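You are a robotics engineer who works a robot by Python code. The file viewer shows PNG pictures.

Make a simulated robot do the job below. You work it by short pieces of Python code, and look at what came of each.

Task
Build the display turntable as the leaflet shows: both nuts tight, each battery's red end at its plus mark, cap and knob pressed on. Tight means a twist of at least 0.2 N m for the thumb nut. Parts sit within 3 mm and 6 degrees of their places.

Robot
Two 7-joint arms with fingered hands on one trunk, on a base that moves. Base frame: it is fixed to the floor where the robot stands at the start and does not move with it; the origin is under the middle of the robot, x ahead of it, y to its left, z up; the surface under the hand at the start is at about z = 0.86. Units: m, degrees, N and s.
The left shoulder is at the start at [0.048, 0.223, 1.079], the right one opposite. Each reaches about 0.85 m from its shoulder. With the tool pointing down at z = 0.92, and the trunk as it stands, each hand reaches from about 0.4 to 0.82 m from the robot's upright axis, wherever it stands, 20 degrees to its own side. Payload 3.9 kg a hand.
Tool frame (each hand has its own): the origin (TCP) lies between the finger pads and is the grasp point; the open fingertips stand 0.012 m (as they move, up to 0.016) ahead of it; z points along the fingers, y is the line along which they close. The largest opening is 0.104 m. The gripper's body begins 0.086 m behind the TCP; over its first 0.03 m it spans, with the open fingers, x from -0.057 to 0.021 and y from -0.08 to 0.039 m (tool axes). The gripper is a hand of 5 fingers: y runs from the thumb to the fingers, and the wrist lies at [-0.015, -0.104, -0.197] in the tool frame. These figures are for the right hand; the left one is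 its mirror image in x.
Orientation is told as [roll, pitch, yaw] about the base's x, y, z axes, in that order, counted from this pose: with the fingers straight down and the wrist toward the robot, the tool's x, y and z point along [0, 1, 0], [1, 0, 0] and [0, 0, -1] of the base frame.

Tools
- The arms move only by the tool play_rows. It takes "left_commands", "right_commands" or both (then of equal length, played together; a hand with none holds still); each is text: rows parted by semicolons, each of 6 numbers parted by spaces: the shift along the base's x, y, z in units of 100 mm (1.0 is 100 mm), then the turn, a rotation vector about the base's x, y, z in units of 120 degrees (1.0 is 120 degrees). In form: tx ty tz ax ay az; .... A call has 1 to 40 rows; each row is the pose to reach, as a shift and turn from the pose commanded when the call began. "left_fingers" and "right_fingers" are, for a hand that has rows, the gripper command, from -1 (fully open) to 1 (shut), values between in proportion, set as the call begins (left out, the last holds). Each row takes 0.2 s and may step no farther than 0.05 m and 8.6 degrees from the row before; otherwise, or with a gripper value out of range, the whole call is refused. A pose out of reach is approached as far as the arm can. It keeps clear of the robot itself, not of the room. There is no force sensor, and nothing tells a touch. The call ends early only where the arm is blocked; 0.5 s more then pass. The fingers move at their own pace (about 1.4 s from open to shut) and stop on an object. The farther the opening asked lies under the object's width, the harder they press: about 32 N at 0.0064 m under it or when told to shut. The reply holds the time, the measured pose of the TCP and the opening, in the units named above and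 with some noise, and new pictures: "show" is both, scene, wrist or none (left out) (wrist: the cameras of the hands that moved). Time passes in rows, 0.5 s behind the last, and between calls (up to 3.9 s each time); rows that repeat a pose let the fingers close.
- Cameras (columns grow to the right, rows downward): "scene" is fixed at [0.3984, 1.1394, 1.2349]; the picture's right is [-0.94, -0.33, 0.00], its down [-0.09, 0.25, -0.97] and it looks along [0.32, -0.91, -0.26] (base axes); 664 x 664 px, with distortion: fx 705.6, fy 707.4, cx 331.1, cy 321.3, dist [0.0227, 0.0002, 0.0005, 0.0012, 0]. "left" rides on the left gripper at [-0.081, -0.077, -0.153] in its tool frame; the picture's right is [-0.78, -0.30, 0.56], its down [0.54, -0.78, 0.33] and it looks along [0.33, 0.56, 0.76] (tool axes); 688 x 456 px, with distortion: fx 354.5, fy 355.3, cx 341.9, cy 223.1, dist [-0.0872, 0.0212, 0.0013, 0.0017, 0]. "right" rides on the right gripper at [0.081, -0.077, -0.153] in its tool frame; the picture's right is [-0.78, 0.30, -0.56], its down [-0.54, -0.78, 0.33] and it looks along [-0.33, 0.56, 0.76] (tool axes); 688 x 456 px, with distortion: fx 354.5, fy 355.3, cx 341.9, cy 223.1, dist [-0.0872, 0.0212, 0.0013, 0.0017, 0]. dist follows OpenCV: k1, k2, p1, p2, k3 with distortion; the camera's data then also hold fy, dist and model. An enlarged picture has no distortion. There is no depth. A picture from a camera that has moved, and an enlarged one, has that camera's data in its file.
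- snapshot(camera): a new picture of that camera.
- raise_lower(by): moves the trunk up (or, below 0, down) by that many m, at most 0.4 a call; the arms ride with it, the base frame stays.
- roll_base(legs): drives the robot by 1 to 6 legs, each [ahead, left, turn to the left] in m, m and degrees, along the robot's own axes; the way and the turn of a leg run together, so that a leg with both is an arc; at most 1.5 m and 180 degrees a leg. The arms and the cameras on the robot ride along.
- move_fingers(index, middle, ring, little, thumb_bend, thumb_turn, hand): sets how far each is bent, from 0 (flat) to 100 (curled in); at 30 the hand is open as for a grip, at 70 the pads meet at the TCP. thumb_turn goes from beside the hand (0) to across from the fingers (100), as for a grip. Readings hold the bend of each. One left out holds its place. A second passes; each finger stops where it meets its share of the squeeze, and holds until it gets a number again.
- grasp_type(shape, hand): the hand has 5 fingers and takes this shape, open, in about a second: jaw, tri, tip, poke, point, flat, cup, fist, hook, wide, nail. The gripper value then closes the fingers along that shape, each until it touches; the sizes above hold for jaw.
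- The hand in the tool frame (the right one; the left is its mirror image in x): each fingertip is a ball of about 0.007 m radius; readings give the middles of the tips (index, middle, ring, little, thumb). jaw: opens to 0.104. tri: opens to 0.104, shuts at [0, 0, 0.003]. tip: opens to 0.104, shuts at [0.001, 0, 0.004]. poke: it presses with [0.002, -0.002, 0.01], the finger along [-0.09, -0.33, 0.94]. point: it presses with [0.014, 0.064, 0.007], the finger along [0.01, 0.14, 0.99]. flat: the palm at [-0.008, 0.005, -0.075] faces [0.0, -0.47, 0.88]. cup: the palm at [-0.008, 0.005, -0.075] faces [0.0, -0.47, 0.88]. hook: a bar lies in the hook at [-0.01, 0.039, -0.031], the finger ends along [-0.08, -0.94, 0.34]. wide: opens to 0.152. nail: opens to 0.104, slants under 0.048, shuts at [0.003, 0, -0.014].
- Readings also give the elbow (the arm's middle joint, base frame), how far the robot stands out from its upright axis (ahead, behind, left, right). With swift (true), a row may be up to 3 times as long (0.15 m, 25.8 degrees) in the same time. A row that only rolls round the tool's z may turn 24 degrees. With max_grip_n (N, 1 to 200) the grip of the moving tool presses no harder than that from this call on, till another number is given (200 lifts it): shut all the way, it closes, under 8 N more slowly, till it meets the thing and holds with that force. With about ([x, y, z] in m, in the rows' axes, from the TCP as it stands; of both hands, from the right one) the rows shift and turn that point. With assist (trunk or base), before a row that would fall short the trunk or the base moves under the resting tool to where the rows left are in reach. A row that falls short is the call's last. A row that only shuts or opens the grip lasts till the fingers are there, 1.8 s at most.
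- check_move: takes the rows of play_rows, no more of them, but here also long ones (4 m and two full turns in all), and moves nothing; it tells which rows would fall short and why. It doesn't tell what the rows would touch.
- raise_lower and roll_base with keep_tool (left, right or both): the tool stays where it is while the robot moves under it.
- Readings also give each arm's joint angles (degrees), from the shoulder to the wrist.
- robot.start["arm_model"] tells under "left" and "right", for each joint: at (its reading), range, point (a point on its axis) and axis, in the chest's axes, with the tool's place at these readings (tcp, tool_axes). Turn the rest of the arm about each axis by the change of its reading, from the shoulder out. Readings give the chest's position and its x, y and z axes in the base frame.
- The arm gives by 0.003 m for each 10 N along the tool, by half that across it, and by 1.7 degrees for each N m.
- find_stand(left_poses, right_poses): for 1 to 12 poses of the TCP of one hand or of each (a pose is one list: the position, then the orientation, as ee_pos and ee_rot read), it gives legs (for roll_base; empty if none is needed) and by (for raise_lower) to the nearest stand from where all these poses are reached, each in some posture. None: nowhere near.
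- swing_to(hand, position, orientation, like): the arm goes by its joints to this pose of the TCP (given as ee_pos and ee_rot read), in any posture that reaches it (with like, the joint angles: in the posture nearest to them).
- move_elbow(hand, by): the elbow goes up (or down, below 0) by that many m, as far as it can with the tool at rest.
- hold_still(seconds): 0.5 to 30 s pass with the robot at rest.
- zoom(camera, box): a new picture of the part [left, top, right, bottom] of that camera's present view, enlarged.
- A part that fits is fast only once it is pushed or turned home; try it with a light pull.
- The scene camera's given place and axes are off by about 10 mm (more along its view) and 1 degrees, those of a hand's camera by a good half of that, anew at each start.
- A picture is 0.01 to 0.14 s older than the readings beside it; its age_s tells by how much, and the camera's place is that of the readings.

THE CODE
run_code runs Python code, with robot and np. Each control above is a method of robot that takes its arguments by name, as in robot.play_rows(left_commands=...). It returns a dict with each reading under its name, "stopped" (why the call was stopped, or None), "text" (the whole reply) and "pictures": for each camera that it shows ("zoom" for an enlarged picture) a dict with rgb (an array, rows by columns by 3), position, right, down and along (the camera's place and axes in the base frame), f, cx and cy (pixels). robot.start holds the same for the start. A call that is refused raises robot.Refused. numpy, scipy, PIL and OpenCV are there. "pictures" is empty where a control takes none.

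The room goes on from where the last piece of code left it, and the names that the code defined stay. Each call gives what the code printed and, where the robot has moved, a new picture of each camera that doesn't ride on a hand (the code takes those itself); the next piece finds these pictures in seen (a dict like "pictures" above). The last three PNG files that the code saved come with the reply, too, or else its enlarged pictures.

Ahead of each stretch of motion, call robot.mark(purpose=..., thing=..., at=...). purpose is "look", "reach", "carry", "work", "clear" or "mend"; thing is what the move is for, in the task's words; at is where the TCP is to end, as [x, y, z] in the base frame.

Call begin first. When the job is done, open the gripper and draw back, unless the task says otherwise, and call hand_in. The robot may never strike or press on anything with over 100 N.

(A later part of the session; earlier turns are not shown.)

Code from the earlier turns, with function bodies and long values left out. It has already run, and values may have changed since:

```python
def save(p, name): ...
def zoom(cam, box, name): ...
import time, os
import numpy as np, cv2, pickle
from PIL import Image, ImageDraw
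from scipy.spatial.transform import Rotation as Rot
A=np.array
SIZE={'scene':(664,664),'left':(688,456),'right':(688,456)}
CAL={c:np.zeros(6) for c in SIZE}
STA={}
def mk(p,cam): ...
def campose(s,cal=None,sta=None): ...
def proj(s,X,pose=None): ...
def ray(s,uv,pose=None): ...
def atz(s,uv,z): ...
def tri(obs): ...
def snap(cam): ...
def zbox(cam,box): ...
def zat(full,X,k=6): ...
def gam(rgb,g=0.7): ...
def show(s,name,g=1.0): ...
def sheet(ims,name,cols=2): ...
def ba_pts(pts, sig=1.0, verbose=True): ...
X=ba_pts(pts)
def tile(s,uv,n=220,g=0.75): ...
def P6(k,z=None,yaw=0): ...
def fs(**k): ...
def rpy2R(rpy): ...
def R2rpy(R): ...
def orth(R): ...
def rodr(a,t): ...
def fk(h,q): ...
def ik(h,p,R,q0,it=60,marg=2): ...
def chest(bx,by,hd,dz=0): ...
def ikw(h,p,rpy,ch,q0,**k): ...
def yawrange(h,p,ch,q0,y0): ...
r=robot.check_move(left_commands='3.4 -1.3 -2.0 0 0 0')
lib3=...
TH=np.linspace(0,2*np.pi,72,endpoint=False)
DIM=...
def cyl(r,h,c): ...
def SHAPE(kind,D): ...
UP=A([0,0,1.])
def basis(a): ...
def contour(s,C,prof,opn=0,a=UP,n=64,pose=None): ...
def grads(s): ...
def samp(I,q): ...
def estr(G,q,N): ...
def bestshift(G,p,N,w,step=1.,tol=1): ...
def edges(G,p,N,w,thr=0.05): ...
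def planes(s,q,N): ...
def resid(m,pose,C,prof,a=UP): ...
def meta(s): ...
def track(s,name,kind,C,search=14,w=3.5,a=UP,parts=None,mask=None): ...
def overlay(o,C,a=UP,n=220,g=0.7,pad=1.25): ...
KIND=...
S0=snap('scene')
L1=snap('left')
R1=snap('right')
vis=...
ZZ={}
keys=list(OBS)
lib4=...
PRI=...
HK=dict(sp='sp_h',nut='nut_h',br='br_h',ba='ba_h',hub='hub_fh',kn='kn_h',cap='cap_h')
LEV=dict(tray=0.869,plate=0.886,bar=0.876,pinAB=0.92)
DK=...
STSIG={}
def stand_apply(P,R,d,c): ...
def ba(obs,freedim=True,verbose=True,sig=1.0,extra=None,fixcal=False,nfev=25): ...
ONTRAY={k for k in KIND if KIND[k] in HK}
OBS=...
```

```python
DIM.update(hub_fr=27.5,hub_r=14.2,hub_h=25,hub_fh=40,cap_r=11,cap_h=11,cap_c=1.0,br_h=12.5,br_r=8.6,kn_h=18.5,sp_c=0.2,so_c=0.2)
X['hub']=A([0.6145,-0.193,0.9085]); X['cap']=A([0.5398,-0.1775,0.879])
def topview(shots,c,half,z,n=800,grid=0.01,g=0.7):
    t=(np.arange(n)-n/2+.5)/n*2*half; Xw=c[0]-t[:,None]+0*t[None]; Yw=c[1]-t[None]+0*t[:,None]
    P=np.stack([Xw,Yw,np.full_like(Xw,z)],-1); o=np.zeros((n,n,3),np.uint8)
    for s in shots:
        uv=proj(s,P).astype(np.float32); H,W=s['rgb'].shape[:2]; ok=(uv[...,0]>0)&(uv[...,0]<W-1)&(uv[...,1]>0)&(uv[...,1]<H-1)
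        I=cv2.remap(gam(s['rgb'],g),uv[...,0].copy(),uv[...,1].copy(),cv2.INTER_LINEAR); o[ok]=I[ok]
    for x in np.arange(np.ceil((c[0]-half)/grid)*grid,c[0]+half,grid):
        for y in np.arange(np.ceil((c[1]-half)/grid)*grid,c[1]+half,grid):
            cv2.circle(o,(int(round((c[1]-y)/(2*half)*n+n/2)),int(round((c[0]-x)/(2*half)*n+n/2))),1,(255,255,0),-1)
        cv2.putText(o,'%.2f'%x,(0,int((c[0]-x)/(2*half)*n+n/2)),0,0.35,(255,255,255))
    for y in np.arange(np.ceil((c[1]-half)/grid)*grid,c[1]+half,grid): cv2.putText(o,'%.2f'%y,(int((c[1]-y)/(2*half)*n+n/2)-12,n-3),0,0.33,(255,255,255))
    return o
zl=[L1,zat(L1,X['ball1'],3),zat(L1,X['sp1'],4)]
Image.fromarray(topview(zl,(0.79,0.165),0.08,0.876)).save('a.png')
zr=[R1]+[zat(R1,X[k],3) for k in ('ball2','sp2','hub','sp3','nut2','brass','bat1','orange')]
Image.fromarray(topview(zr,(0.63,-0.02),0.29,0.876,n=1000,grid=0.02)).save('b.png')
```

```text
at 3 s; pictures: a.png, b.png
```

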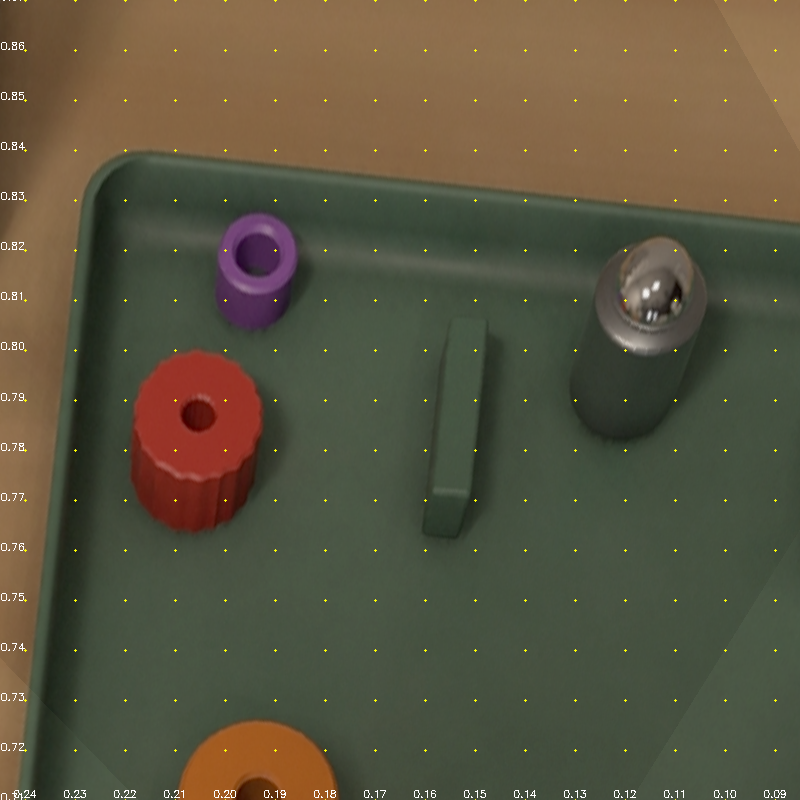

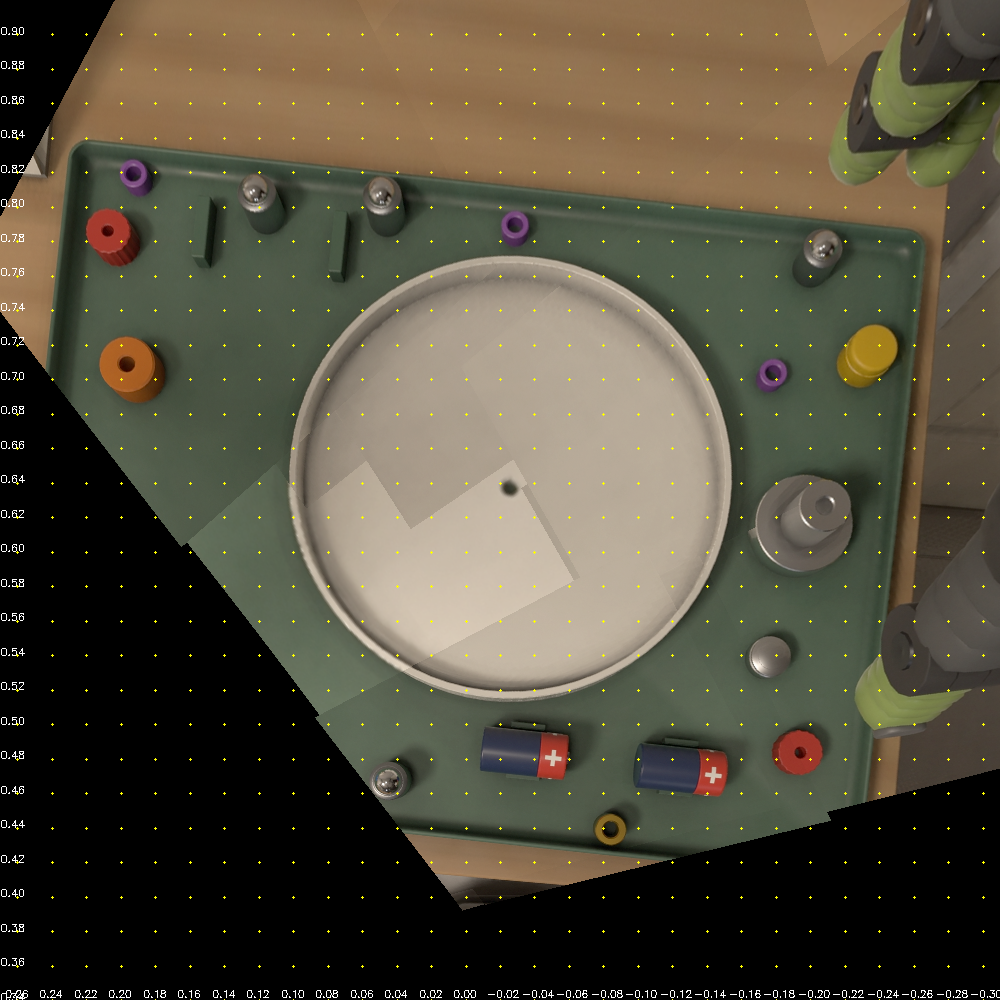

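```python
robot.mark(purpose='reach',thing='first purple spacer',at=[0.82,0.193,0.865])
r=robot.grasp_type(shape='nail',hand='left'); print(r['text'])
zoom('scene',[415,150,565,300],'a.png')
L=snap('left'); show(L,'b.png',0.7)
```

```text
time_s: 3.5
left_ee_pos: [0.4814, 0.3243, 1.0984]
left_ee_rot: [0.0, 0.2, 0.0]
left_gripper_width: 0.0978
left_shape: nail
left_bend: [31.0, 92.0, 94.0, 91.0, 30.0, 97.0]
left_fingertips: [[0.0004, 0.0581, 0.002], [0.0087, -0.0028, -0.0463], [0.0254, -0.0066, -0.0536], [0.0376, -0.0093, -0.0541], [0.0001, -0.0594, 0.0024]]
left_joint angles: [85.9, 52.2, -27.7, 106.7, 67.1, -115.3, 33.7]
left_elbow: [0.2548, 0.4779, 1.0528]
right_ee_pos: [0.5494, -0.11, 1.1387]
right_ee_rot: [0.0, 0.2, 0.0]
right_gripper_width: 0.1036
right_shape: jaw
right_bend: [30.0, 30.0, 30.0, 30.0, 30.0, 97.0]
right_fingertips: [[0.0066, 0.0577, 0.0025], [-0.0106, 0.0591, 0.0031], [-0.0284, 0.0593, 0.0005], [-0.0431, 0.057, -0.0192], [0.0007, -0.0596, 0.0016]]
right_joint angles: [112.0, 25.7, -61.8, 87.7, -111.7, 106.1, -126.2]
right_elbow: [0.3404, -0.3505, 1.1665]
trunk travel left (down, up): [-0.2, 0.191]
robot x, y, heading: [0.0036, -0.0022, 0.1]
stands out: [0.625, 0.414, 0.558, 0.426]
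chest position: [0.01, 0.0019, 1.0836]
chest axes: [[0.9911, -0.0001, -0.1332], [0.0, 1.0, -0.001], [0.1332, 0.001, 0.9911]]
at 5 s; pictures: scene, a.png, b.png
```

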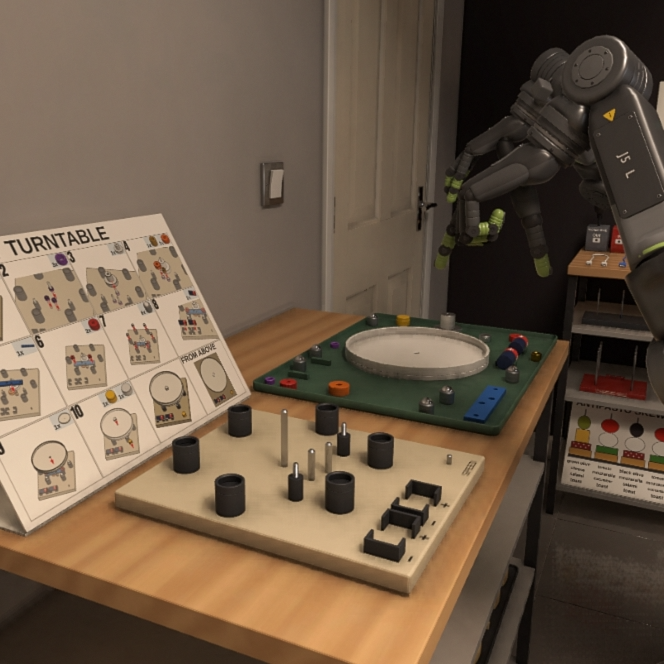

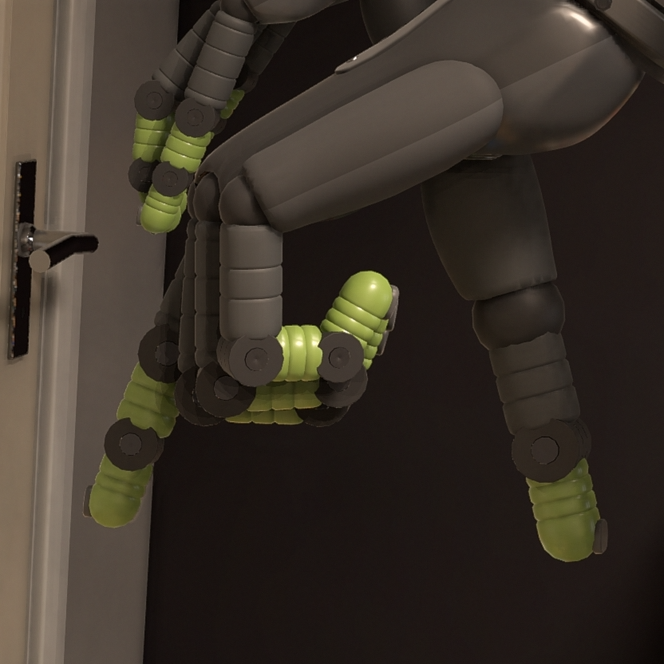

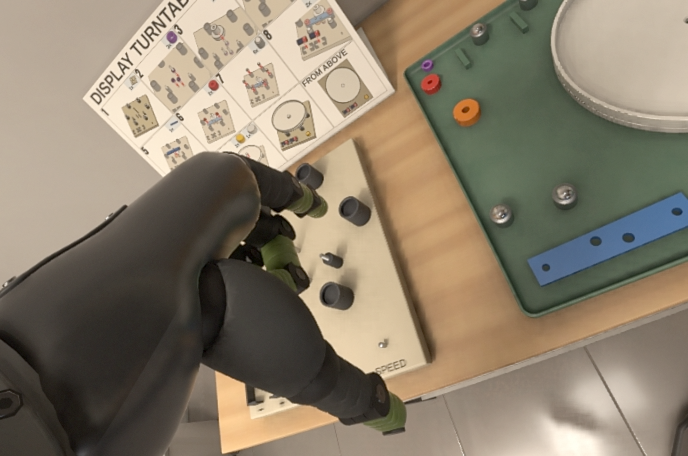

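```python
def z2n(box,uv,W=664): k=(box[2]-box[0])/W; return (box[0]+uv[0]*k,box[1]+uv[1]*k)
za=zbox('scene',[0,235,111,346]); zb=zbox('scene',[130,335,250,455]); la=zbox('left',[100,20,260,126]); lc=zbox('left',[180,50,380,182])
Q=[]
for o in ([(za,(360,131)),(la,(315,82))],[(za,(555,524)),(la,(490,282))],[(zb,(562,317)),(lc,(637,170))],[(zb,(462,220)),(lc,(559,132))],[(zb,(202,289)),(lc,(381,233))],[(S0,(252,393)),(L1,(395,90))]):
    x,e=tri(o); Q.append(x); print(x,e*1000)
Q=A(Q); c=Q.mean(0); n=np.linalg.svd(Q-c)[2][-1]; n*=-np.sign(n[0]); print(c,n,(Q-c)@n)
LEAF=(c,n)
def atplane(s,uv,c,n):
    P,d=ray(s,uv); return P+d*((c-P)@n)/(d@n)
print('top right',atplane(S0,(162,214),c,n),'bottom right',atplane(S0,(252,393),c,n),'bottom left',atplane(S0,(28,535),c,n),'top left',atplane(L1,(84,98),c,n))
zs=zbox('scene',[425,180,560,290]); ls=snap('left')
def toolpose(r,h='left'): return A(r[h+'_ee_pos']),rpy2R(r[h+'_ee_rot'])
p,R=toolpose(r); tips=p+A(r['left_fingertips'])@R.T
def marks(s,P,rad=0.007,g=0.7):
    I=gam(s['rgb'],g).copy()
    for x in P:
        uv=proj(s,x); rr=rad*s['f']/((x-campose(s)[0])@campose(s)[1][:,2]); cv2.circle(I,(int(uv[0]*16),int(uv[1]*16)),int(rr*16),(0,255,255),1,cv2.LINE_AA,4)
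    return I
p2,R2=toolpose(r,'right'); tips2=p2+A(r['right_fingertips'])@R2.T
Image.fromarray(marks(zs,np.r_[tips,tips2])).save('a.png')
z1=zat(ls,tips[0]); z2=zat(ls,tips[4]); sheet([marks(z1,tips[:1]),marks(z2,tips[4:])],'b.png',1)
```

```text
[0.9741 0.4569 1.0949] [0.2715 0.2715]
[0.931  0.4608 1.0192] [0.3626 0.3626]
[0.837  0.2886 0.8832] [0.2621 0.2621]
[0.8556 0.3061 0.9131] [0.3231 0.3231]
[0.8708 0.4022 0.9247] [0.2037 0.2037]
[0.8236 0.2496 0.8702] [0.1211 0.1211]
[0.882  0.3607 0.9509] [-0.8642  0.0852  0.4959] [ 0.0001  0.0001 -0.0008 -0.0006  0.0003  0.001 ]
top right [0.9705 0.239  1.1259] bottom right [0.8242 0.2481 0.8695] bottom left [0.8621 0.6643 0.8641] top left [1.0113 0.652  1.1261]
at 9 s; pictures: a.png, b.png
```

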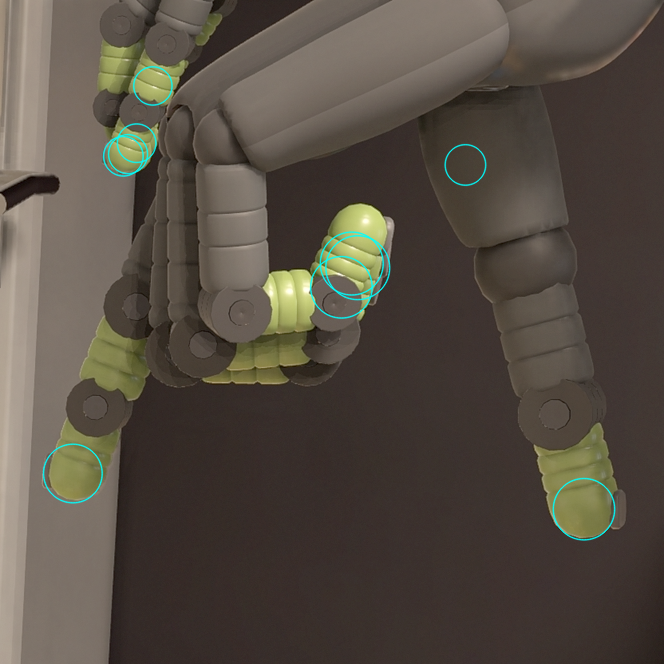

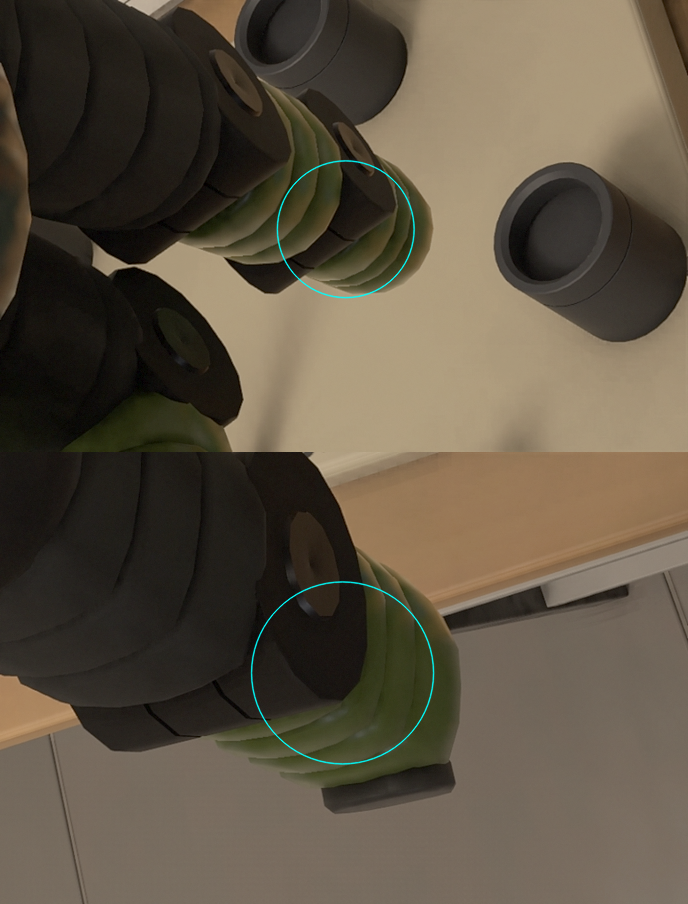

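```python
lib5=r'''
CMD={}; LAST={}; LOG=[]
def took(r,sync=()):
    LAST.clear(); LAST.update({k:v for k,v in r.items() if k!='pictures'}); LOG.append(dict(LAST))
    for h in sync: CMD[h]=np.r_[r[h+'_ee_pos'],r[h+'_ee_rot']].astype(float)
    if r.get('stopped'): print('STOPPED:',r['stopped'])
    return r
def brief(h='left'):
    r=LAST; t=A(r[h+'_fingertips'])
    print('t',r['time_s'],h,r[h+'_ee_pos'],r[h+'_ee_rot'],'cmd',np.round(CMD[h],4),'w',r[h+'_gripper_width'],'idx',t[0],'thumb',t[4],'q',r[h+'_joint angles'],'elb',r[h+'_elbow'])
def plan(p0,wps,vmax=0.04,wmax=8.0,acc=0.012,rad=0.05):
    # wps: list of (pose6, speed limit on the way to it [m/row], corner radius)
    P=[A(p0,float)]+[A(w[0],float) for w in wps]; V=[w[1] if len(w)>1 and w[1] else vmax for w in wps]; RD=[w[2] if len(w)>2 else rad for w in wps]
    sc=np.r_[1,1,1,[vmax/wmax]*3]
    ln=lambda d:max(np.linalg.norm(d[:3]),np.linalg.norm((d*sc)[3:]),1e-9)
    D=[P[0]]; VV=[V[0]]; cur=P[0]
    for i in range(len(wps)):
        a,b=P[i],P[i+1]; e=b
        if i<len(wps)-1:
            c=P[i+2]; r1=min(RD[i],ln(b-a)*(0.5 if i else 0.9)); r2=min(RD[i],ln(c-b)*(0.5 if i<len(wps)-2 else 0.9))
            e=b-(b-a)/ln(b-a)*r1; g=b+(c-b)/ln(c-b)*r2
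        n=int(ln(e-cur)/0.0005)+2
        for t in np.linspace(0,1,n)[1:]: D.append(cur+(e-cur)*t); VV.append(V[i])
        cur=e
        if i<len(wps)-1 and r1>1e-6:
            for t in np.linspace(0,1,int((r1+r2)/0.0005)+3)[1:]: D.append((1-t)**2*e+2*t*(1-t)*b+t*t*g); VV.append(max(V[i],V[i+1]))
            cur=g
    D=A(D); VV=A(VV); ds=A([ln(d) for d in np.diff(D,axis=0)]); v=VV.copy(); v[0]=min(v[0],acc*0.5); v[-1]=min(v[-1],acc*0.3)
    for i in range(1,len(v)): v[i]=min(v[i],np.sqrt(v[i-1]**2+2*acc*ds[i-1]))
    for i in range(len(v)-2,-1,-1): v[i]=min(v[i],np.sqrt(v[i+1]**2+2*acc*ds[i]))
    T=np.r_[0,np.cumsum(2*ds/(v[1:]+v[:-1]))]; n=max(1,int(np.ceil(T[-1]-1e-6))); tt=np.arange(1,n+1)/n*T[-1]
    return np.stack([np.interp(tt,T,D[:,k]) for k in range(6)],1)
def rowtext(h,poses,c=None):
    c=CMD[h] if c is None else c; R0=rpy2R(c[3:])
    return '; '.join(' '.join('%.5f'%x for x in np.r_[(p[:3]-c[:3])*10,np.degrees(Rot.from_matrix(rpy2R(p[3:])@R0.T).as_rotvec())/120]) for p in poses)
def gcmd(w): return float(np.clip(1-2*w/0.104,-1,1))
def check(left=None,right=None):
    k={}
    n=max(len(p) for p in (left,right) if p is not None); ix=np.unique(np.round(np.linspace(0,n-1,min(n,40))).astype(int))
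    for h,p in (('left',left),('right',right)):
        if p is not None: k[h+'_commands']=rowtext(h,A(p)[np.minimum(ix,len(p)-1)])
    t=robot.check_move(**k)['text'].split('\n'); t=' | '.join(x for x in t if 'fingertips at' not in x); return t
def play(left=None,right=None,lw=None,rw=None,**kw):
    ps={h:A(p,float) for h,p in (('left',left),('right',right)) if p is not None}; n=max(len(p) for p in ps.values())
    ps={h:p[np.minimum(np.arange(n),len(p)-1)] for h,p in ps.items()}
    for i in range(0,n,40):
        k=dict(kw)
        for h,p in ps.items():
            k[h+'_commands']=rowtext(h,p[i:i+40]); w=lw if h=='left' else rw
            if w is not None: k[h+'_fingers']=gcmd(w)
        r=took(robot.play_rows(**k))
        for h,p in ps.items(): CMD[h]=p[i:i+40][-1].copy()
        if r.get('stopped'): print(r['text']); break
    return r
def pose(x,y,z,yaw,roll=0,pitch=0): return A([x,y,z,roll,pitch,yaw],float)
def tool(h='left',r=None):
    r=LAST if r is None else r; return A(r[h+'_ee_pos'],float),rpy2R(r[h+'_ee_rot'])
def mount(s,h='left'):
    p,R=tool(h); return R.T@(s['pos']-p), np.degrees(Rot.from_matrix(R.T@s['R']).as_rotvec())
'''
open('lib5.py','w').write(lib5); exec(lib5)
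took(r,('left','right'))
print(mount(ls))
TIPSHOT=[dict(r=dict(LAST),scene=zat(S0,tips[0]),scene2=zat(S0,tips[4]),idx=z1,th=z2)]
OBS0=list(OBS.values())
r=took(robot.roll_base(legs=[[0.096,0.110,-30]]),('left','right')); print(r['text'])
L2=snap('left'); R2=snap('right'); print(mount(L2),mount(R2,'right'))
show(L2,'a.png',.8); show(R2,'b.png',.8)
```

```text
(array([-0.081 , -0.0785, -0.1514]), array([ -38.3705,  -38.7021, -143.5863]))
time_s: 14.4
left_ee_pos: [0.6997, 0.1185, 1.0965]
left_ee_rot: [-0.1, 0.2, -30.3]
left_gripper_width: 0.0977
left_shape: nail
left_bend: [31.0, 93.0, 95.0, 96.0, 30.0, 97.0]
left_fingertips: [[0.0004, 0.0581, 0.002], [0.0096, -0.0026, -0.0475], [0.0252, -0.0079, -0.0549], [0.0365, -0.0085, -0.0613], [0.0, -0.0604, 0.0024]]
left_joint angles: [85.9, 52.3, -27.7, 106.6, 67.1, -115.3, 33.5]
left_elbow: [0.5803, 0.3646, 1.0547]
right_ee_pos: [0.5429, -0.2896, 1.1384]
right_ee_rot: [-0.1, 0.1, -30.1]
right_gripper_width: 0.1036
right_shape: jaw
right_bend: [30.0, 30.0, 30.0, 30.0, 30.0, 97.0]
right_fingertips: [[0.0066, 0.0577, 0.0025], [-0.0106, 0.0591, 0.0031], [-0.0284, 0.0593, 0.0005], [-0.0431, 0.057, -0.0192], [0.0007, -0.0596, 0.0016]]
right_joint angles: [112.0, 25.7, -61.8, 87.6, -111.8, 106.0, -126.3]
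right_elbow: [0.2386, -0.3944, 1.1604]
trunk travel left (down, up): [-0.2, 0.191]
robot x, y, heading: [0.1199, 0.0795, -30.1]
stands out: [0.626, 0.414, 0.558, 0.426]
chest position: [0.1307, 0.0758, 1.0824]
chest axes: [[0.8563, -0.4988, -0.1339], [0.5032, 0.8642, -0.0012], [0.1163, -0.0663, 0.991]]
(array([-0.0815, -0.0768, -0.1528]), array([ -38.7408,  -38.6226, -143.7673])) (array([ 0.0788, -0.0774, -0.1526]), array([-38.5872,  38.4508, 143.6652]))
at 15 s; pictures: scene, a.png, b.png
```

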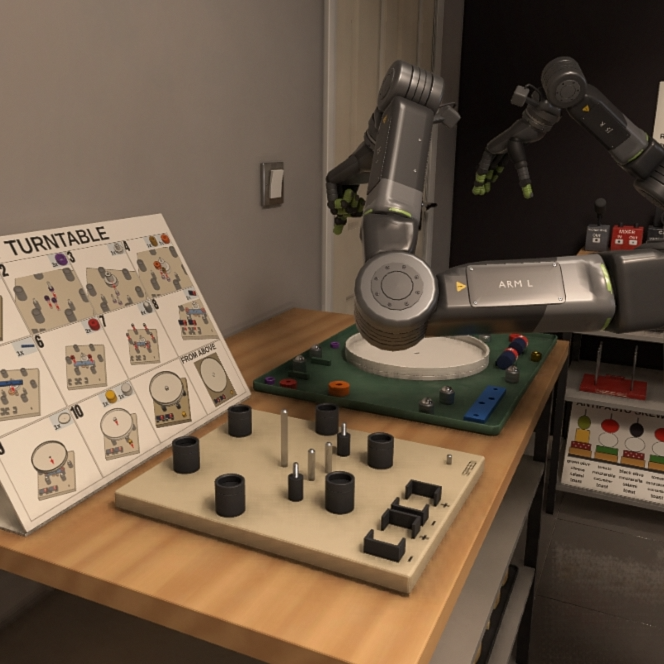

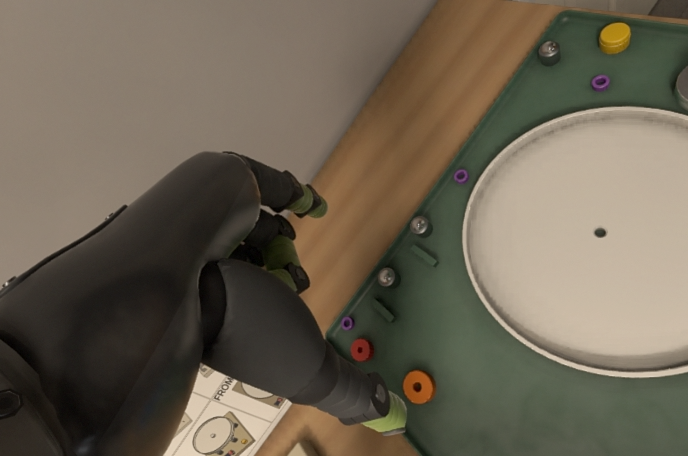

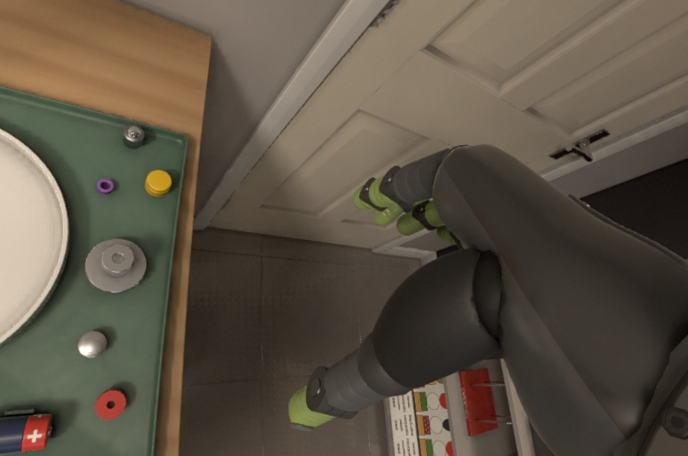

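```python
lib6=r'''
def inl(o,C=None,a=UP,tol=1.5):
    s=o['s']; sh=SHAPE(o['kind'],DIM); C=X[o['name']] if C is None else C; pose=campose(s)
    r=np.concatenate([resid(m,pose,C,sh[k][0],a) for k,m in o['m'].items()])*s['f']
    tot=sum(32 if k=='hole' else (64 if not sh[k][1] else 50) for k in o['m'])
    return (np.abs(r)<tol).sum()/tot
def zobj(full,k,C=None):
    C=X[k] if C is None else C; sh=SHAPE(KIND[k],DIM)
    P=np.concatenate([contour(full,C,pr,0)[0] for pr,op in sh.values()]); W,H=SIZE[full['cam']]
    ext=P.max(0)-P.min(0)+14; kk=min(6,W/ext[0],H/ext[1])
    return zat(full,(P.max(0)+P.min(0))/2,max(kk,1.2))
def infov(full,k,m=12):
    P,R=campose(full); Y=(X[k]-P)@R
    if Y[2]<0.05 or np.hypot(*Y[:2])/Y[2]>1.3: return False
    u,v=proj(full,X[k]); W,H=SIZE[full['cam']]; return m<u<W-m and m<v<H-m
def fitsta(obs,sig=None,robust=(6,3,1.5,1,0.8)):
    key=obs[0]['s']['sta']; d=STA.get(key,np.zeros(6)).copy(); sig=A(sig or [.002]*3+[.005]*3); d0=STA0.get(key,np.zeros(6))
    def f(d):
        pose=campose(obs[0]['s'],CAL,{key:d})
        return np.concatenate([resid(m,pose,X[o['name']],SHAPE(o['kind'],DIM)[k][0])*o['s']['f'] for o in obs for k,m in o['m'].items()])
    for cs in robust:
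        for it in range(3):
            r=f(d); J=np.stack([(f(d+np.eye(6)[j]*1e-6)-r)/1e-6 for j in range(6)],1); W=0.12/(1+(r/cs)**2)**1.5
            H=J.T@(W[:,None]*J)+np.diag(1/sig**2); d=d-np.linalg.solve(H,J.T@(W*r)+(d-d0)/sig**2)
    STA[key]=d; return d,np.linalg.inv(H)
STA0={}
def observe(full,names,search=30,name=None,minin=0.35,sig=None,verbose=True):
    names=[k for k in names if infov(full,k)]; Z={k:zobj(full,k) for k in names}
    obs=[track(Z[k],k,KIND[k],X[k],search=search) for k in names]
    if full['cam']!='scene':
        fitsta(obs,sig,robust=(20,10,5,2.5,1.5,1))
        for s_ in (6,2):
            obs=[track(Z[k],k,KIND[k],X[k],search=s_,w=3) for k in names]; fitsta(obs,sig)
    q={o['name']:round(inl(o),2) for o in obs}
    if verbose:
        print(full['cam'],'inliers',{k:float(v) for k,v in q.items()})
        if full['cam']!='scene': d=STA[full['sta']]; print('  sta mm',np.round(d[:3]*1000,1),'deg',np.round(np.degrees(d[3:]),2))
    if name: sheet([overlay(o,X[o['name']],n=160) for o in obs],name,min(6,len(obs)))
    return [o for o in obs if q[o['name']]>=minin]
'''
open('lib6.py','w').write(lib6); exec(lib6)
oL=observe(L2,['sp1','sp2','sp3','nut1','orange','ball1','ball2','ball3','knob','platter'],name='a.png',minin=0)
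oR=observe(R2,['sp3','ball3','knob','hub','cap','nut2'],name='b.png',minin=0)
for s in (L2,R2): STSIG[s['sta']]=[.0015]*3+[.003]*3
for s in (L1,R1): STSIG[s['sta']]=[.001]*3+[.003]*3
ALL=OBS0+oL+oR
def retrack(obs,search=3,w=2.5):
    out=[]
    for o in obs:
        n=track(o['s'],o['name'],o['kind'],X[o['name']],search=search,w=w)
        if 'w' in o: n['w']=o['w']
        out.append(n)
    return out
for rep in range(3):
    ALL=retrack(ALL,search=8 if rep==0 else 3,w=3.5 if rep<2 else 2.5); ba(ALL,verbose=rep==2)
for s in (L1,R1,L2,R2): print(STA[s['sta']][:3]*1000,np.degrees(STA[s['sta']][3:]))
print({k:round(float(v),1) for k,v in DIM.items()})
sheet([overlay(o,X[o['name']],n=160) for o in ALL if o['name'] in('hub','cap','knob','brass','platter','sp3','ball3')],'c.png',6)
```

```text
left inliers {'sp1': 0.68, 'sp2': 0.26, 'sp3': 0.71, 'nut1': 0.28, 'orange': 0.27, 'ball1': 0.22, 'ball2': 0.34, 'ball3': 0.3, 'knob': 0.19, 'platter': 0.16}
Traceback (most recent call last):
  File "code22", line 43, in <module>
    oL=observe(L2,['sp1','sp2','sp3','nut1','orange','ball1','ball2','ball3','knob','platter'],name='a.png',minin=0)
KeyError: ('left', np.float64(0.5929), np.float64(0.0868), np.float64(1.2497), np.float64(0.6469), np.float64(0.0095), np.float64(-0.7626), np.float64(-0.6466), np.float64(-0.5233), np.float64(-0.555))
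at 21 s; pictures: 206_zoom.png, 207_zoom.png, 208_zoom.png
```

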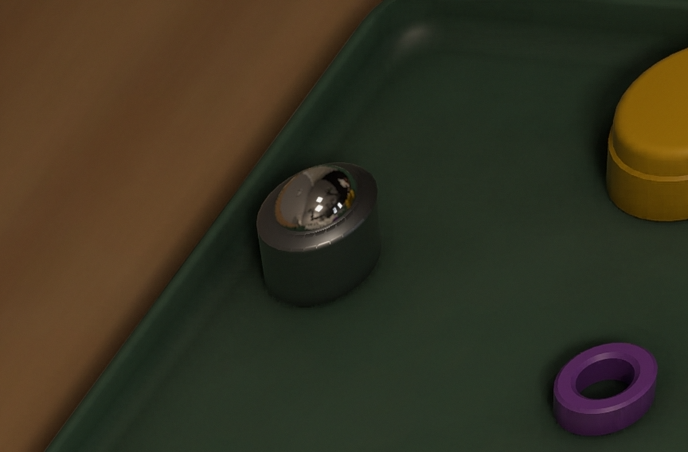

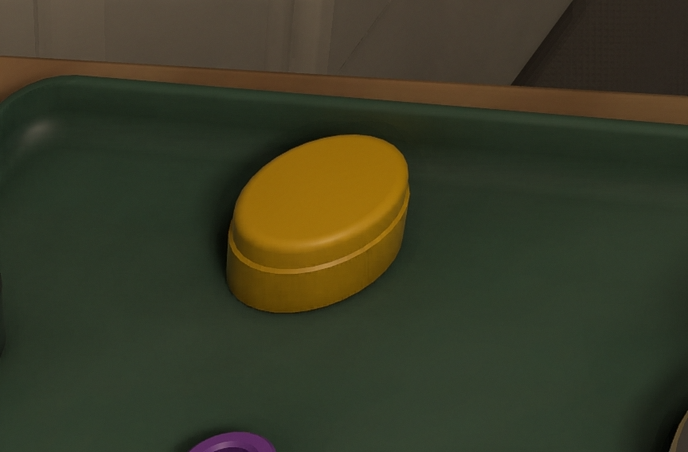

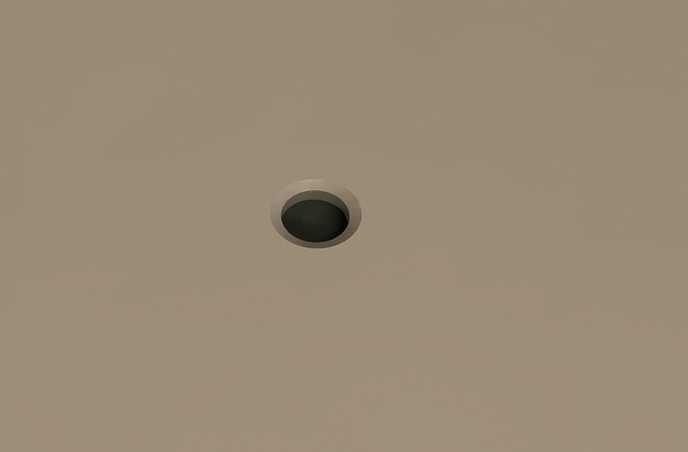

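```python
L2=snap('left')
for i in range(4):
    z=zat(L2,X['sp2']); o=track(z,'sp2','sp',X['sp2'],search=50); print(z['pos'],z['R'][:,2],o['shift'],o['q']['out'].mean(0),proj(z,X['sp2']))
for k in ['sp1','sp3','nut1','orange','ball1','knob','platter']:
    z=zobj(L2,k); o=track(z,k,KIND[k],X[k],search=50); print(k,z['pos'],o['shift'],round(o['score'],2))
show(zat(L2,X['sp1'],4),'a.png',.8)
```

```text
[0.5938 0.0873 1.2498] [ 0.6442  0.0091 -0.7648] [-12.   1.] [328.9111 240.0759] [335.8144 232.4963]
[0.5938 0.0873 1.2498] [ 0.6442  0.0091 -0.7648] [-12.   1.] [328.9368 240.0652] [335.8144 232.4963]
[0.5938 0.0873 1.2498] [ 0.6442  0.0091 -0.7648] [-11.   0.] [329.4955 239.5046] [335.8144 232.4963]
[0.5938 0.0873 1.2498] [ 0.6442  0.0091 -0.7648] [-12.   1.] [328.9682 240.062 ] [335.8217 232.5137]
sp1 [0.5938 0.0873 1.2498] [-3. -4.] 0.73
sp3 [0.5938 0.0873 1.2498] [-20.   3.] 0.75
nut1 [0.5938 0.0873 1.2498] [-4. -7.] 0.75
orange [0.5938 0.0873 1.2498] [ -7. -10.] 0.77
ball1 [0.5937 0.0873 1.2498] [0. 0.] 0.65
knob [0.5938 0.0873 1.2498] [-21.   0.] 0.76
platter [0.5937 0.0873 1.2498] [0. 0.] 0.63
at 30 s; pictures: a.png
```

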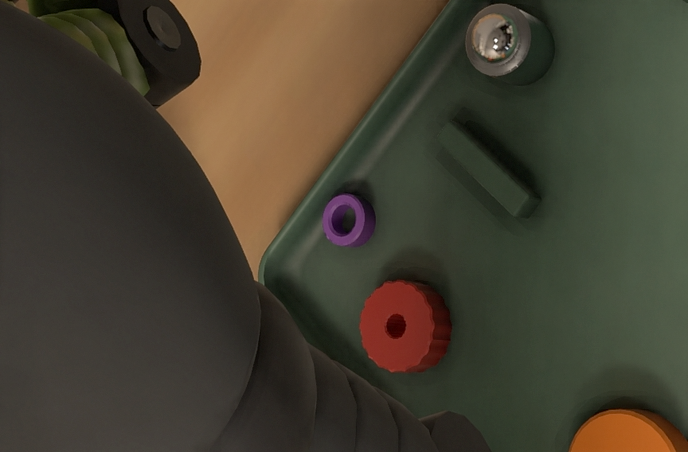

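```python
lib7=r'''
STN=[100]
def snap(cam):
    s=mk(robot.snapshot(camera=cam)['pictures'][cam],cam); STN[0]+=1
    if cam!='scene': s['sta']=(cam,float(STN[0]))
    return s
def zat(full,X,k=6):
    cam=full['cam']; W,H=SIZE[cam]; u,v=proj(full,X) if len(X)==3 else X
    w=np.ceil(W/k); h=np.ceil(H/k)
    l=np.clip(np.round(u-w/2),0,W-w); t=np.clip(np.round(v-h/2),0,H-h)
    s=zbox(cam,[l,t,l+w,t+h]); s['sta']=full['sta']
    d=np.linalg.norm(s['pos']-full['pos'])
    if d>0.0003: print('  (pose drift %.1f mm)'%(d*1000))
    return s
'''
open('lib7.py','w').write(lib7); exec(lib7)
L2=snap('left'); R2=snap('right')
oL=observe(L2,['sp1','sp2','sp3','nut1','orange','ball1','ball2','ball3','knob','platter'],name='a.png',minin=0,search=40)
oR=observe(R2,['sp3','ball3','knob','hub','cap','nut2'],name='b.png',minin=0,search=40)
for s in (L2,R2): STSIG[s['sta']]=[.0015]*3+[.003]*3
for s in (L1,R1): STSIG[s['sta']]=[.001]*3+[.003]*3
ALL=OBS0+oL+oR
def retrack(obs,search=3,w=2.5):
    out=[]
    for o in obs:
        n=track(o['s'],o['name'],o['kind'],X[o['name']],search=search,w=w)
        if 'w' in o: n['w']=o['w']
        out.append(n)
    return out
for rep in range(3):
    ALL=retrack(ALL,search=8 if rep==0 else 3,w=3.5 if rep<2 else 2.5); ba(ALL,verbose=rep==2)
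for s in (L1,R1,L2,R2): print(STA[s['sta']][:3]*1000,np.degrees(STA[s['sta']][3:]))
print({k:round(float(v),1) for k,v in DIM.items()})
sheet([overlay(o,X[o['name']],n=160) for o in ALL if o['name'] in('hub','cap','knob','brass','platter','sp3','ball3')],'c.png',6)
```

```text
left inliers {'sp1': 0.68, 'sp2': 0.69, 'sp3': 0.88, 'nut1': 0.96, 'orange': 1.0, 'ball1': 0.75, 'ball2': 0.8, 'ball3': 0.75, 'knob': 0.22, 'platter': 0.41}
  sta mm [-2.   0.2  2.2] deg [ 0.04  0.11 -0.17]
right inliers {'sp3': 0.82, 'ball3': 0.73, 'knob': 0.45, 'hub': 0.25, 'cap': 0.36, 'nut2': 0.88}
  sta mm [-0.   0.6  0.4] deg [ 0.11  0.17 -0.18]
scene [  9.7  -1.4 -12.7] [ 0.43 -0.2  -0.83] sd [3.9 2.7 4.9 0.8 3.1 1.1]
left [-1.7 -2.7  4.1] [-0.27  0.22  0.38] sd [2.1 1.8 2.5 2.9 2.9 3.1]
right [-0.1  1.5  4.4] [-0.15  0.05  0.51] sd [2.  1.9 2.6 3.1 3.1 3.2]
{'tray': np.float64(0.8658), 'plate': np.float64(0.8828), 'bar': np.float64(0.873), 'pinAB': np.float64(0.9175)} it 11 worst [('platter', 'r', np.float64(1.4)), ('brass', 's', np.float64(1.3)), ('ball1', 's', np.float64(1.1)), ('ball6', 's', np.float64(1.0)), ('ball4', 's', np.float64(1.0)), ('cap', 'r', np.float64(1.0))]
[ 0.554   0.2383 -0.2586] [0.0122 0.0861 0.0645]
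[-0.0824 -0.2383 -0.3271] [ 0.0269 -0.0382  0.0125]
[-0.6283 -0.1843  0.8537] [ 0.008  -0.0078 -0.1031]
[0.1617 0.2003 0.3913] [ 0.0207  0.0149 -0.1026]
{'sp_r': 7.6, 'sp_h': 6.7, 'sp_c': -0.3, 'sp_hr': 4.5, 'nut_r': 12.8, 'nut_h': 10.9, 'nut_c': 0.1, 'nut_hr': 3.3, 'or_r': 16.0, 'or_h': 12.3, 'or_c': 0.1, 'or_hr': 4.5, 'br_r': 8.8, 'br_h': 12.5, 'br_c': 0.6, 'br_hr': 5.0, 'pin_r': 3.9, 'pin_t': 2.2, 'pin_c': 2.0, 'so_r': 14.4, 'so_h': 30.7, 'so_c': -0.3, 'so_hr': 11.5, 'st_r': 2.9, 'st_t': 2.0, 'st_c': 1.5, 'po_r': 7.9, 'po_z': 15.0, 'po_h': 38.9, 'ba_r': 10.9, 'ba_h': 18.1, 'ba_c': 0.4, 'ba_br': 6.5, 'ba_bz': 0.0, 'hub_r': 13.9, 'hub_h': 25.6, 'hub_c': -0.1, 'hub_hr': 4.6, 'hub_fr': 27.6, 'hub_fh': 39.8, 'kn_r': 12.9, 'kn_r2': 13.9, 'kn_h': 18.2, 'kn_z': 7.8, 'kn_c': 1.4, 'cap_r': 11.4, 'cap_h': 10.9, 'cap_c': 1.0, 'kp_r': 3.0, 'kp_t': 1.5, 'kp_c': 1.4, 'bh_r': 4.7, 'be_r': 3.7, 'pl_hr': 5.1, 'pl_r': 110.0, 'pl_z': 10.0}
at 39 s; pictures: a.png, b.png, c.png
```

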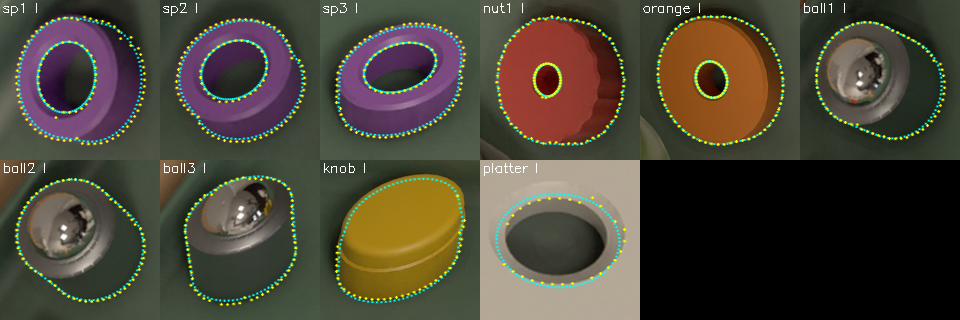

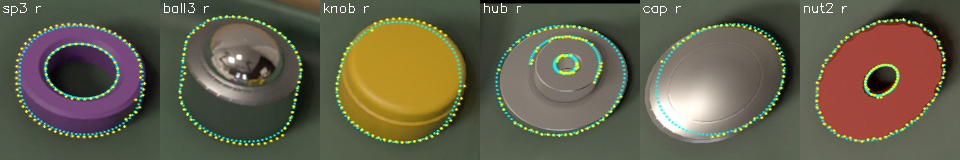

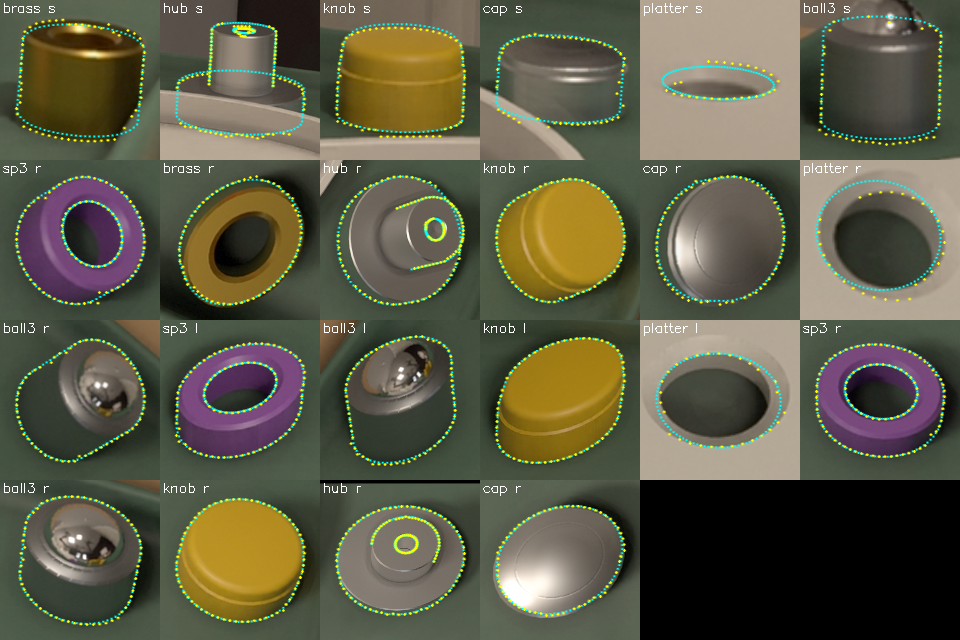

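```python
lib8=r'''
def chest_now(r=None):
    r=LAST if r is None else r; return A(r['chest position'],float),orth(A(r['chest axes']).T)
def simik(h,poses,q=None,ch=None):
    ch=chest_now() if ch is None else ch; q=A(LAST[h+'_joint angles'],float) if q is None else A(q,float); out=[]
    for p in poses:
        q,e,pts=ikw(h,p[:3],p[3:],ch,q,it=8,marg=0); out.append((q,e,pts))
    return out
def simrep(h,poses,every=4,**k):
    o=simik(h,poses,**k)
    for i,(q,e,pts) in enumerate(o):
        if i%every==every-1 or i==len(o)-1: print(i,np.round(q),'err %.1f'%(e*1000),'elbow',np.round(pts[3],3))
    return o
'''
open('lib8.py','w').write(lib8); exec(lib8)
print(X['sp1'],CMD)
pl=plan(CMD['left'],[(pose(0.81,0.185,0.96,-75),0.04,0.05),(pose(X['sp1'][0],X['sp1'][1],0.895,-84),0.02)])
pr=plan(CMD['right'],[(pose(0.30,-0.44,1.08,-40),0.03)])
print(len(pl),len(pr),check(pl,pr))
o=simrep('left',pl); o=simrep('right',pr)
```

```text
[0.8226 0.1927 0.8724] {'left': array([  0.6997,   0.1185,   1.0965,  -0.1   ,   0.2   , -30.3   ]), 'right': array([  0.5429,  -0.2896,   1.1384,  -0.1   ,   0.1   , -30.1   ])}
10 12 every row is in reach
3 [ 72.  59. -22.  96.  76. -98.   2.] err 0.0 elbow [0.557 0.405 1.017]
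7 [ 65.  56. -23.  69.  86. -94. -47.] err 0.0 elbow [0.557 0.392 0.992]
9 [ 64.  54. -24.  65.  86. -93. -55.] err 0.0 elbow [0.558 0.387 0.984]
3 [ 109.   40.  -59.  101. -108.  109. -124.] err 0.0 elbow [ 0.174 -0.435  1.138]
7 [ 104.   59.  -53.  114. -103.  108. -127.] err 0.0 elbow [ 0.07  -0.463  1.11 ]
11 [ 100.   75.  -50.  119.  -99.  104. -133.] err 0.0 elbow [-0.02  -0.457  1.094]
at 42 s; pictures: scene
```

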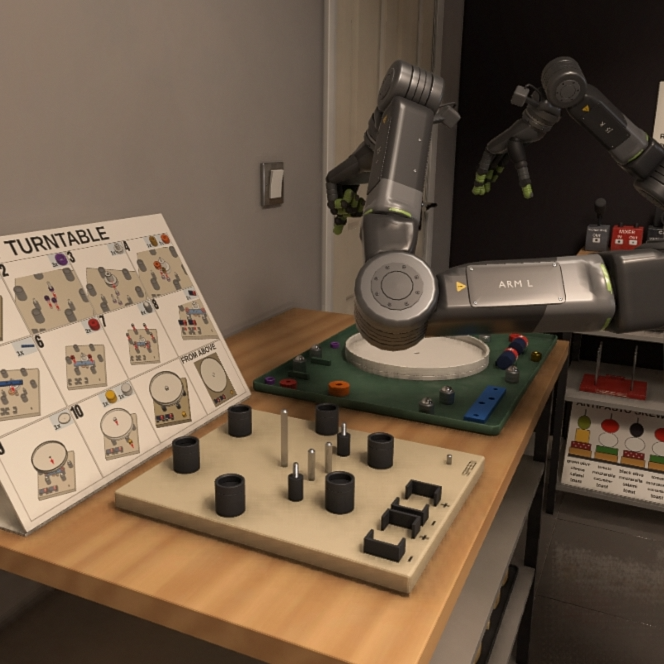

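```python
robot.mark(purpose='reach',thing='first purple spacer',at=[0.8226,0.1927,0.895])
r=took(robot.move_elbow(hand='left',by=0.14)); brief()
o=simrep('left',pl)
if o[-1][2][3][2]>1.03:
    r=play(pl,pr,lw=0.027); brief(); brief('right'); print(r['chest position'],r['robot x, y, heading'])
    L3=snap('left'); show(L3,'a.png',.8); print(mount(L3))
```

```text
t 44.1 left [0.6992, 0.1185, 1.0968] [-0.1, 0.2, -30.3] cmd [  0.6997   0.1185   1.0965  -0.1      0.2    -30.3   ] w 0.0977 idx [0.0004 0.0581 0.002 ] thumb [ 0.     -0.0604  0.0024] q [145.1, 66.0, -107.5, 106.5, 92.0, -81.3, 39.7] elb [0.5108, 0.4465, 1.1859]
3 [ 135.   72. -109.   96.  101.  -68.    2.] err 0.0 elbow [0.512 0.464 1.145]
7 [ 115.   67. -109.   68.  127.  -67.  -55.] err 0.0 elbow [0.543 0.432 1.117]
9 [ 110.   65. -108.   64.  130.  -67.  -64.] err 0.0 elbow [0.551 0.422 1.108]
t 47.9 left [0.8214, 0.1927, 0.8963] [-0.1, 0.1, -83.9] cmd [  0.8226   0.1927   0.895    0.       0.     -84.    ] w 0.0269 idx [-0.0014  0.0208 -0.0132] thumb [-0.0011 -0.021  -0.015 ] q [111.4, 65.5, -109.3, 65.0, 130.6, -67.2, -63.1] elb [0.55, 0.4248, 1.1101]
t 47.9 right [0.2972, -0.4394, 1.0813] [0.1, 0.1, -40.2] cmd [  0.3   -0.44   1.08   0.     0.   -40.  ] w 0.1035 idx [0.0066 0.0577 0.0025] thumb [ 0.0007 -0.0596  0.0016] q [112.6, 77.3, -65.3, 119.1, -96.7, 99.4, -131.9] elb [-0.0342, -0.4524, 1.1122]
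[0.1283, 0.0763, 1.0857] [0.1199, 0.0795, -30.1]
(array([-0.0813, -0.0752, -0.1526]), array([ -38.565 ,  -38.6381, -143.6199]))
at 48 s; pictures: scene, a.png
```

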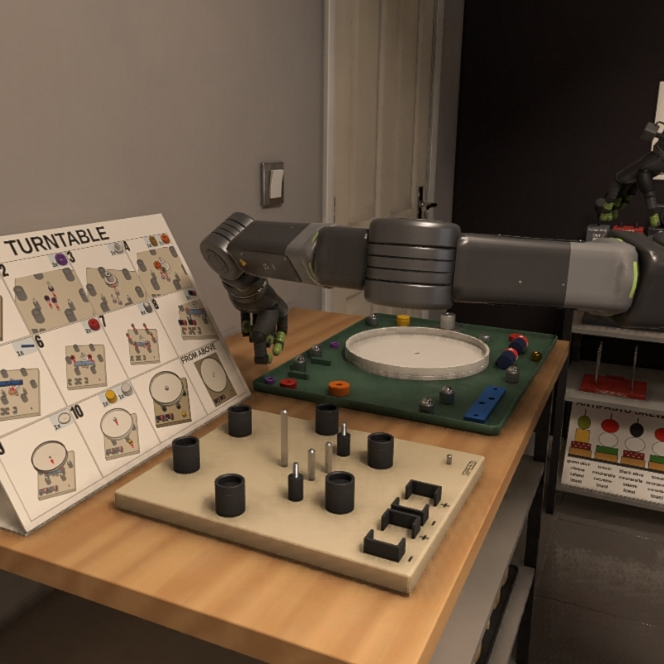

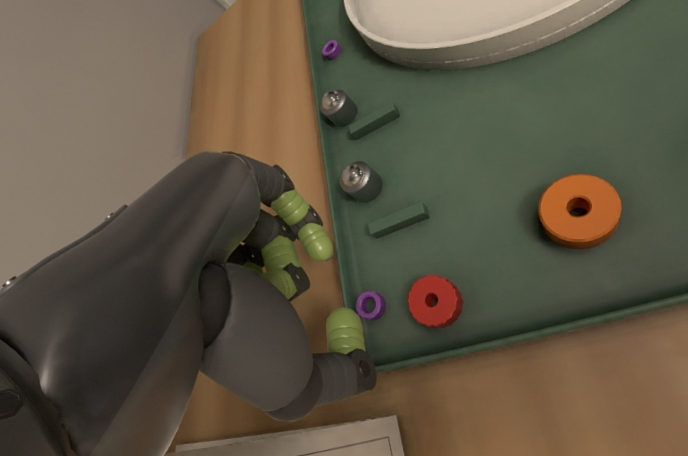

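```python
L3=snap('left'); print(mount(L3))
o3=observe(L3,['sp1','sp2','nut1','orange','ball1','ball2'],name='a.png',search=60,minin=0)
STSIG[L3['sta']]=[.0015]*3+[.003]*3
ALL+=o3
for rep in range(2):
    ALL=retrack(ALL,search=3,w=2.5); ba(ALL,verbose=rep==1)
for s in (L1,R1,L2,R2,L3): print(STA[s['sta']][:3]*1000,np.degrees(STA[s['sta']][3:]))
print({k:round(float(v),1) for k,v in DIM.items()}); print(X['sp1'])
p,R=tool(); tips=p+A(LAST['left_fingertips'])@R.T
z=zat(L3,(tips[0]+tips[4])/2+[0,0,-0.005],3); Image.fromarray(marks(z,tips[[0,4]])).save('b.png')
zs=zat(S0,p); Image.fromarray(marks(zs,tips[[0,4]])).save('c.png')
TIPSHOT.append(dict(r=dict(LAST),scene=zs,both=z,idx=zat(L3,tips[0]),th=zat(L3,tips[4])))
```

```text
(array([-0.0813, -0.0752, -0.1526]), array([ -38.565 ,  -38.6381, -143.6199]))
left inliers {'sp1': 0.99, 'sp2': 0.98, 'nut1': 0.57, 'orange': 1.0, 'ball1': 0.23, 'ball2': 0.53}
  sta mm [ 1.5 -0.7  1.1] deg [ 0.21  0.   -0.07]
scene [ 10.2  -0.5 -13.9] [ 0.42 -0.23 -0.85] sd [3.5 2.5 4.2 0.8 3.  1.1]
left [-2.4 -2.1  4.4] [-0.36  0.29  0.4 ] sd [1.7 1.4 2.2 2.4 2.3 2.8]
right [-0.3  1.3  4.5] [-0.18 -0.01  0.46] sd [1.8 1.6 2.4 3.  2.9 3. ]
{'tray': np.float64(0.8649), 'plate': np.float64(0.8821), 'bar': np.float64(0.8722), 'pinAB': np.float64(0.9168)} it 12 worst [('nut1', 'l', np.float64(1.3)), ('ball6', 's', np.float64(1.3)), ('platter', 'r', np.float64(1.1)), ('brass', 's', np.float64(1.0)), ('hub', 's', np.float64(0.9)), ('nut2', 's', np.float64(0.9))]
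[ 0.5102  0.3092 -0.3619] [0.0025 0.0389 0.0841]
[-0.0956 -0.1335 -0.3172] [ 0.0346 -0.0359  0.0101]
[-0.7233 -0.4574  0.7042] [-0.0073 -0.0205 -0.0728]
[0.1336 0.0381 0.3445] [ 0.0204  0.0277 -0.0921]
[0.329  0.0411 0.4094] [ 0.0883 -0.0024 -0.0476]
{'sp_r': 7.6, 'sp_h': 6.6, 'sp_c': -0.4, 'sp_hr': 4.6, 'nut_r': 12.8, 'nut_h': 10.9, 'nut_c': 0.2, 'nut_hr': 3.3, 'or_r': 16.0, 'or_h': 12.4, 'or_c': 0.2, 'or_hr': 4.6, 'br_r': 8.8, 'br_h': 12.5, 'br_c': 0.5, 'br_hr': 5.0, 'pin_r': 3.9, 'pin_t': 2.3, 'pin_c': 2.0, 'so_r': 14.4, 'so_h': 30.7, 'so_c': -0.3, 'so_hr': 11.5, 'st_r': 2.9, 'st_t': 1.9, 'st_c': 1.6, 'po_r': 7.9, 'po_z': 15.0, 'po_h': 38.9, 'ba_r': 10.9, 'ba_h': 17.6, 'ba_c': 0.2, 'ba_br': 6.5, 'ba_bz': 0.0, 'hub_r': 13.9, 'hub_h': 25.9, 'hub_c': -0.1, 'hub_hr': 4.6, 'hub_fr': 27.6, 'hub_fh': 39.6, 'kn_r': 13.1, 'kn_r2': 14.0, 'kn_h': 18.0, 'kn_z': 7.8, 'kn_c': 1.6, 'cap_r': 11.6, 'cap_h': 10.9, 'cap_c': 1.1, 'kp_r': 3.0, 'kp_t': 1.4, 'kp_c': 1.4, 'bh_r': 4.7, 'be_r': 3.7, 'pl_hr': 5.1, 'pl_r': 110.0, 'pl_z': 10.0}
[0.8223 0.1936 0.8716]
at 48 s; pictures: a.png, b.png, c.png
```

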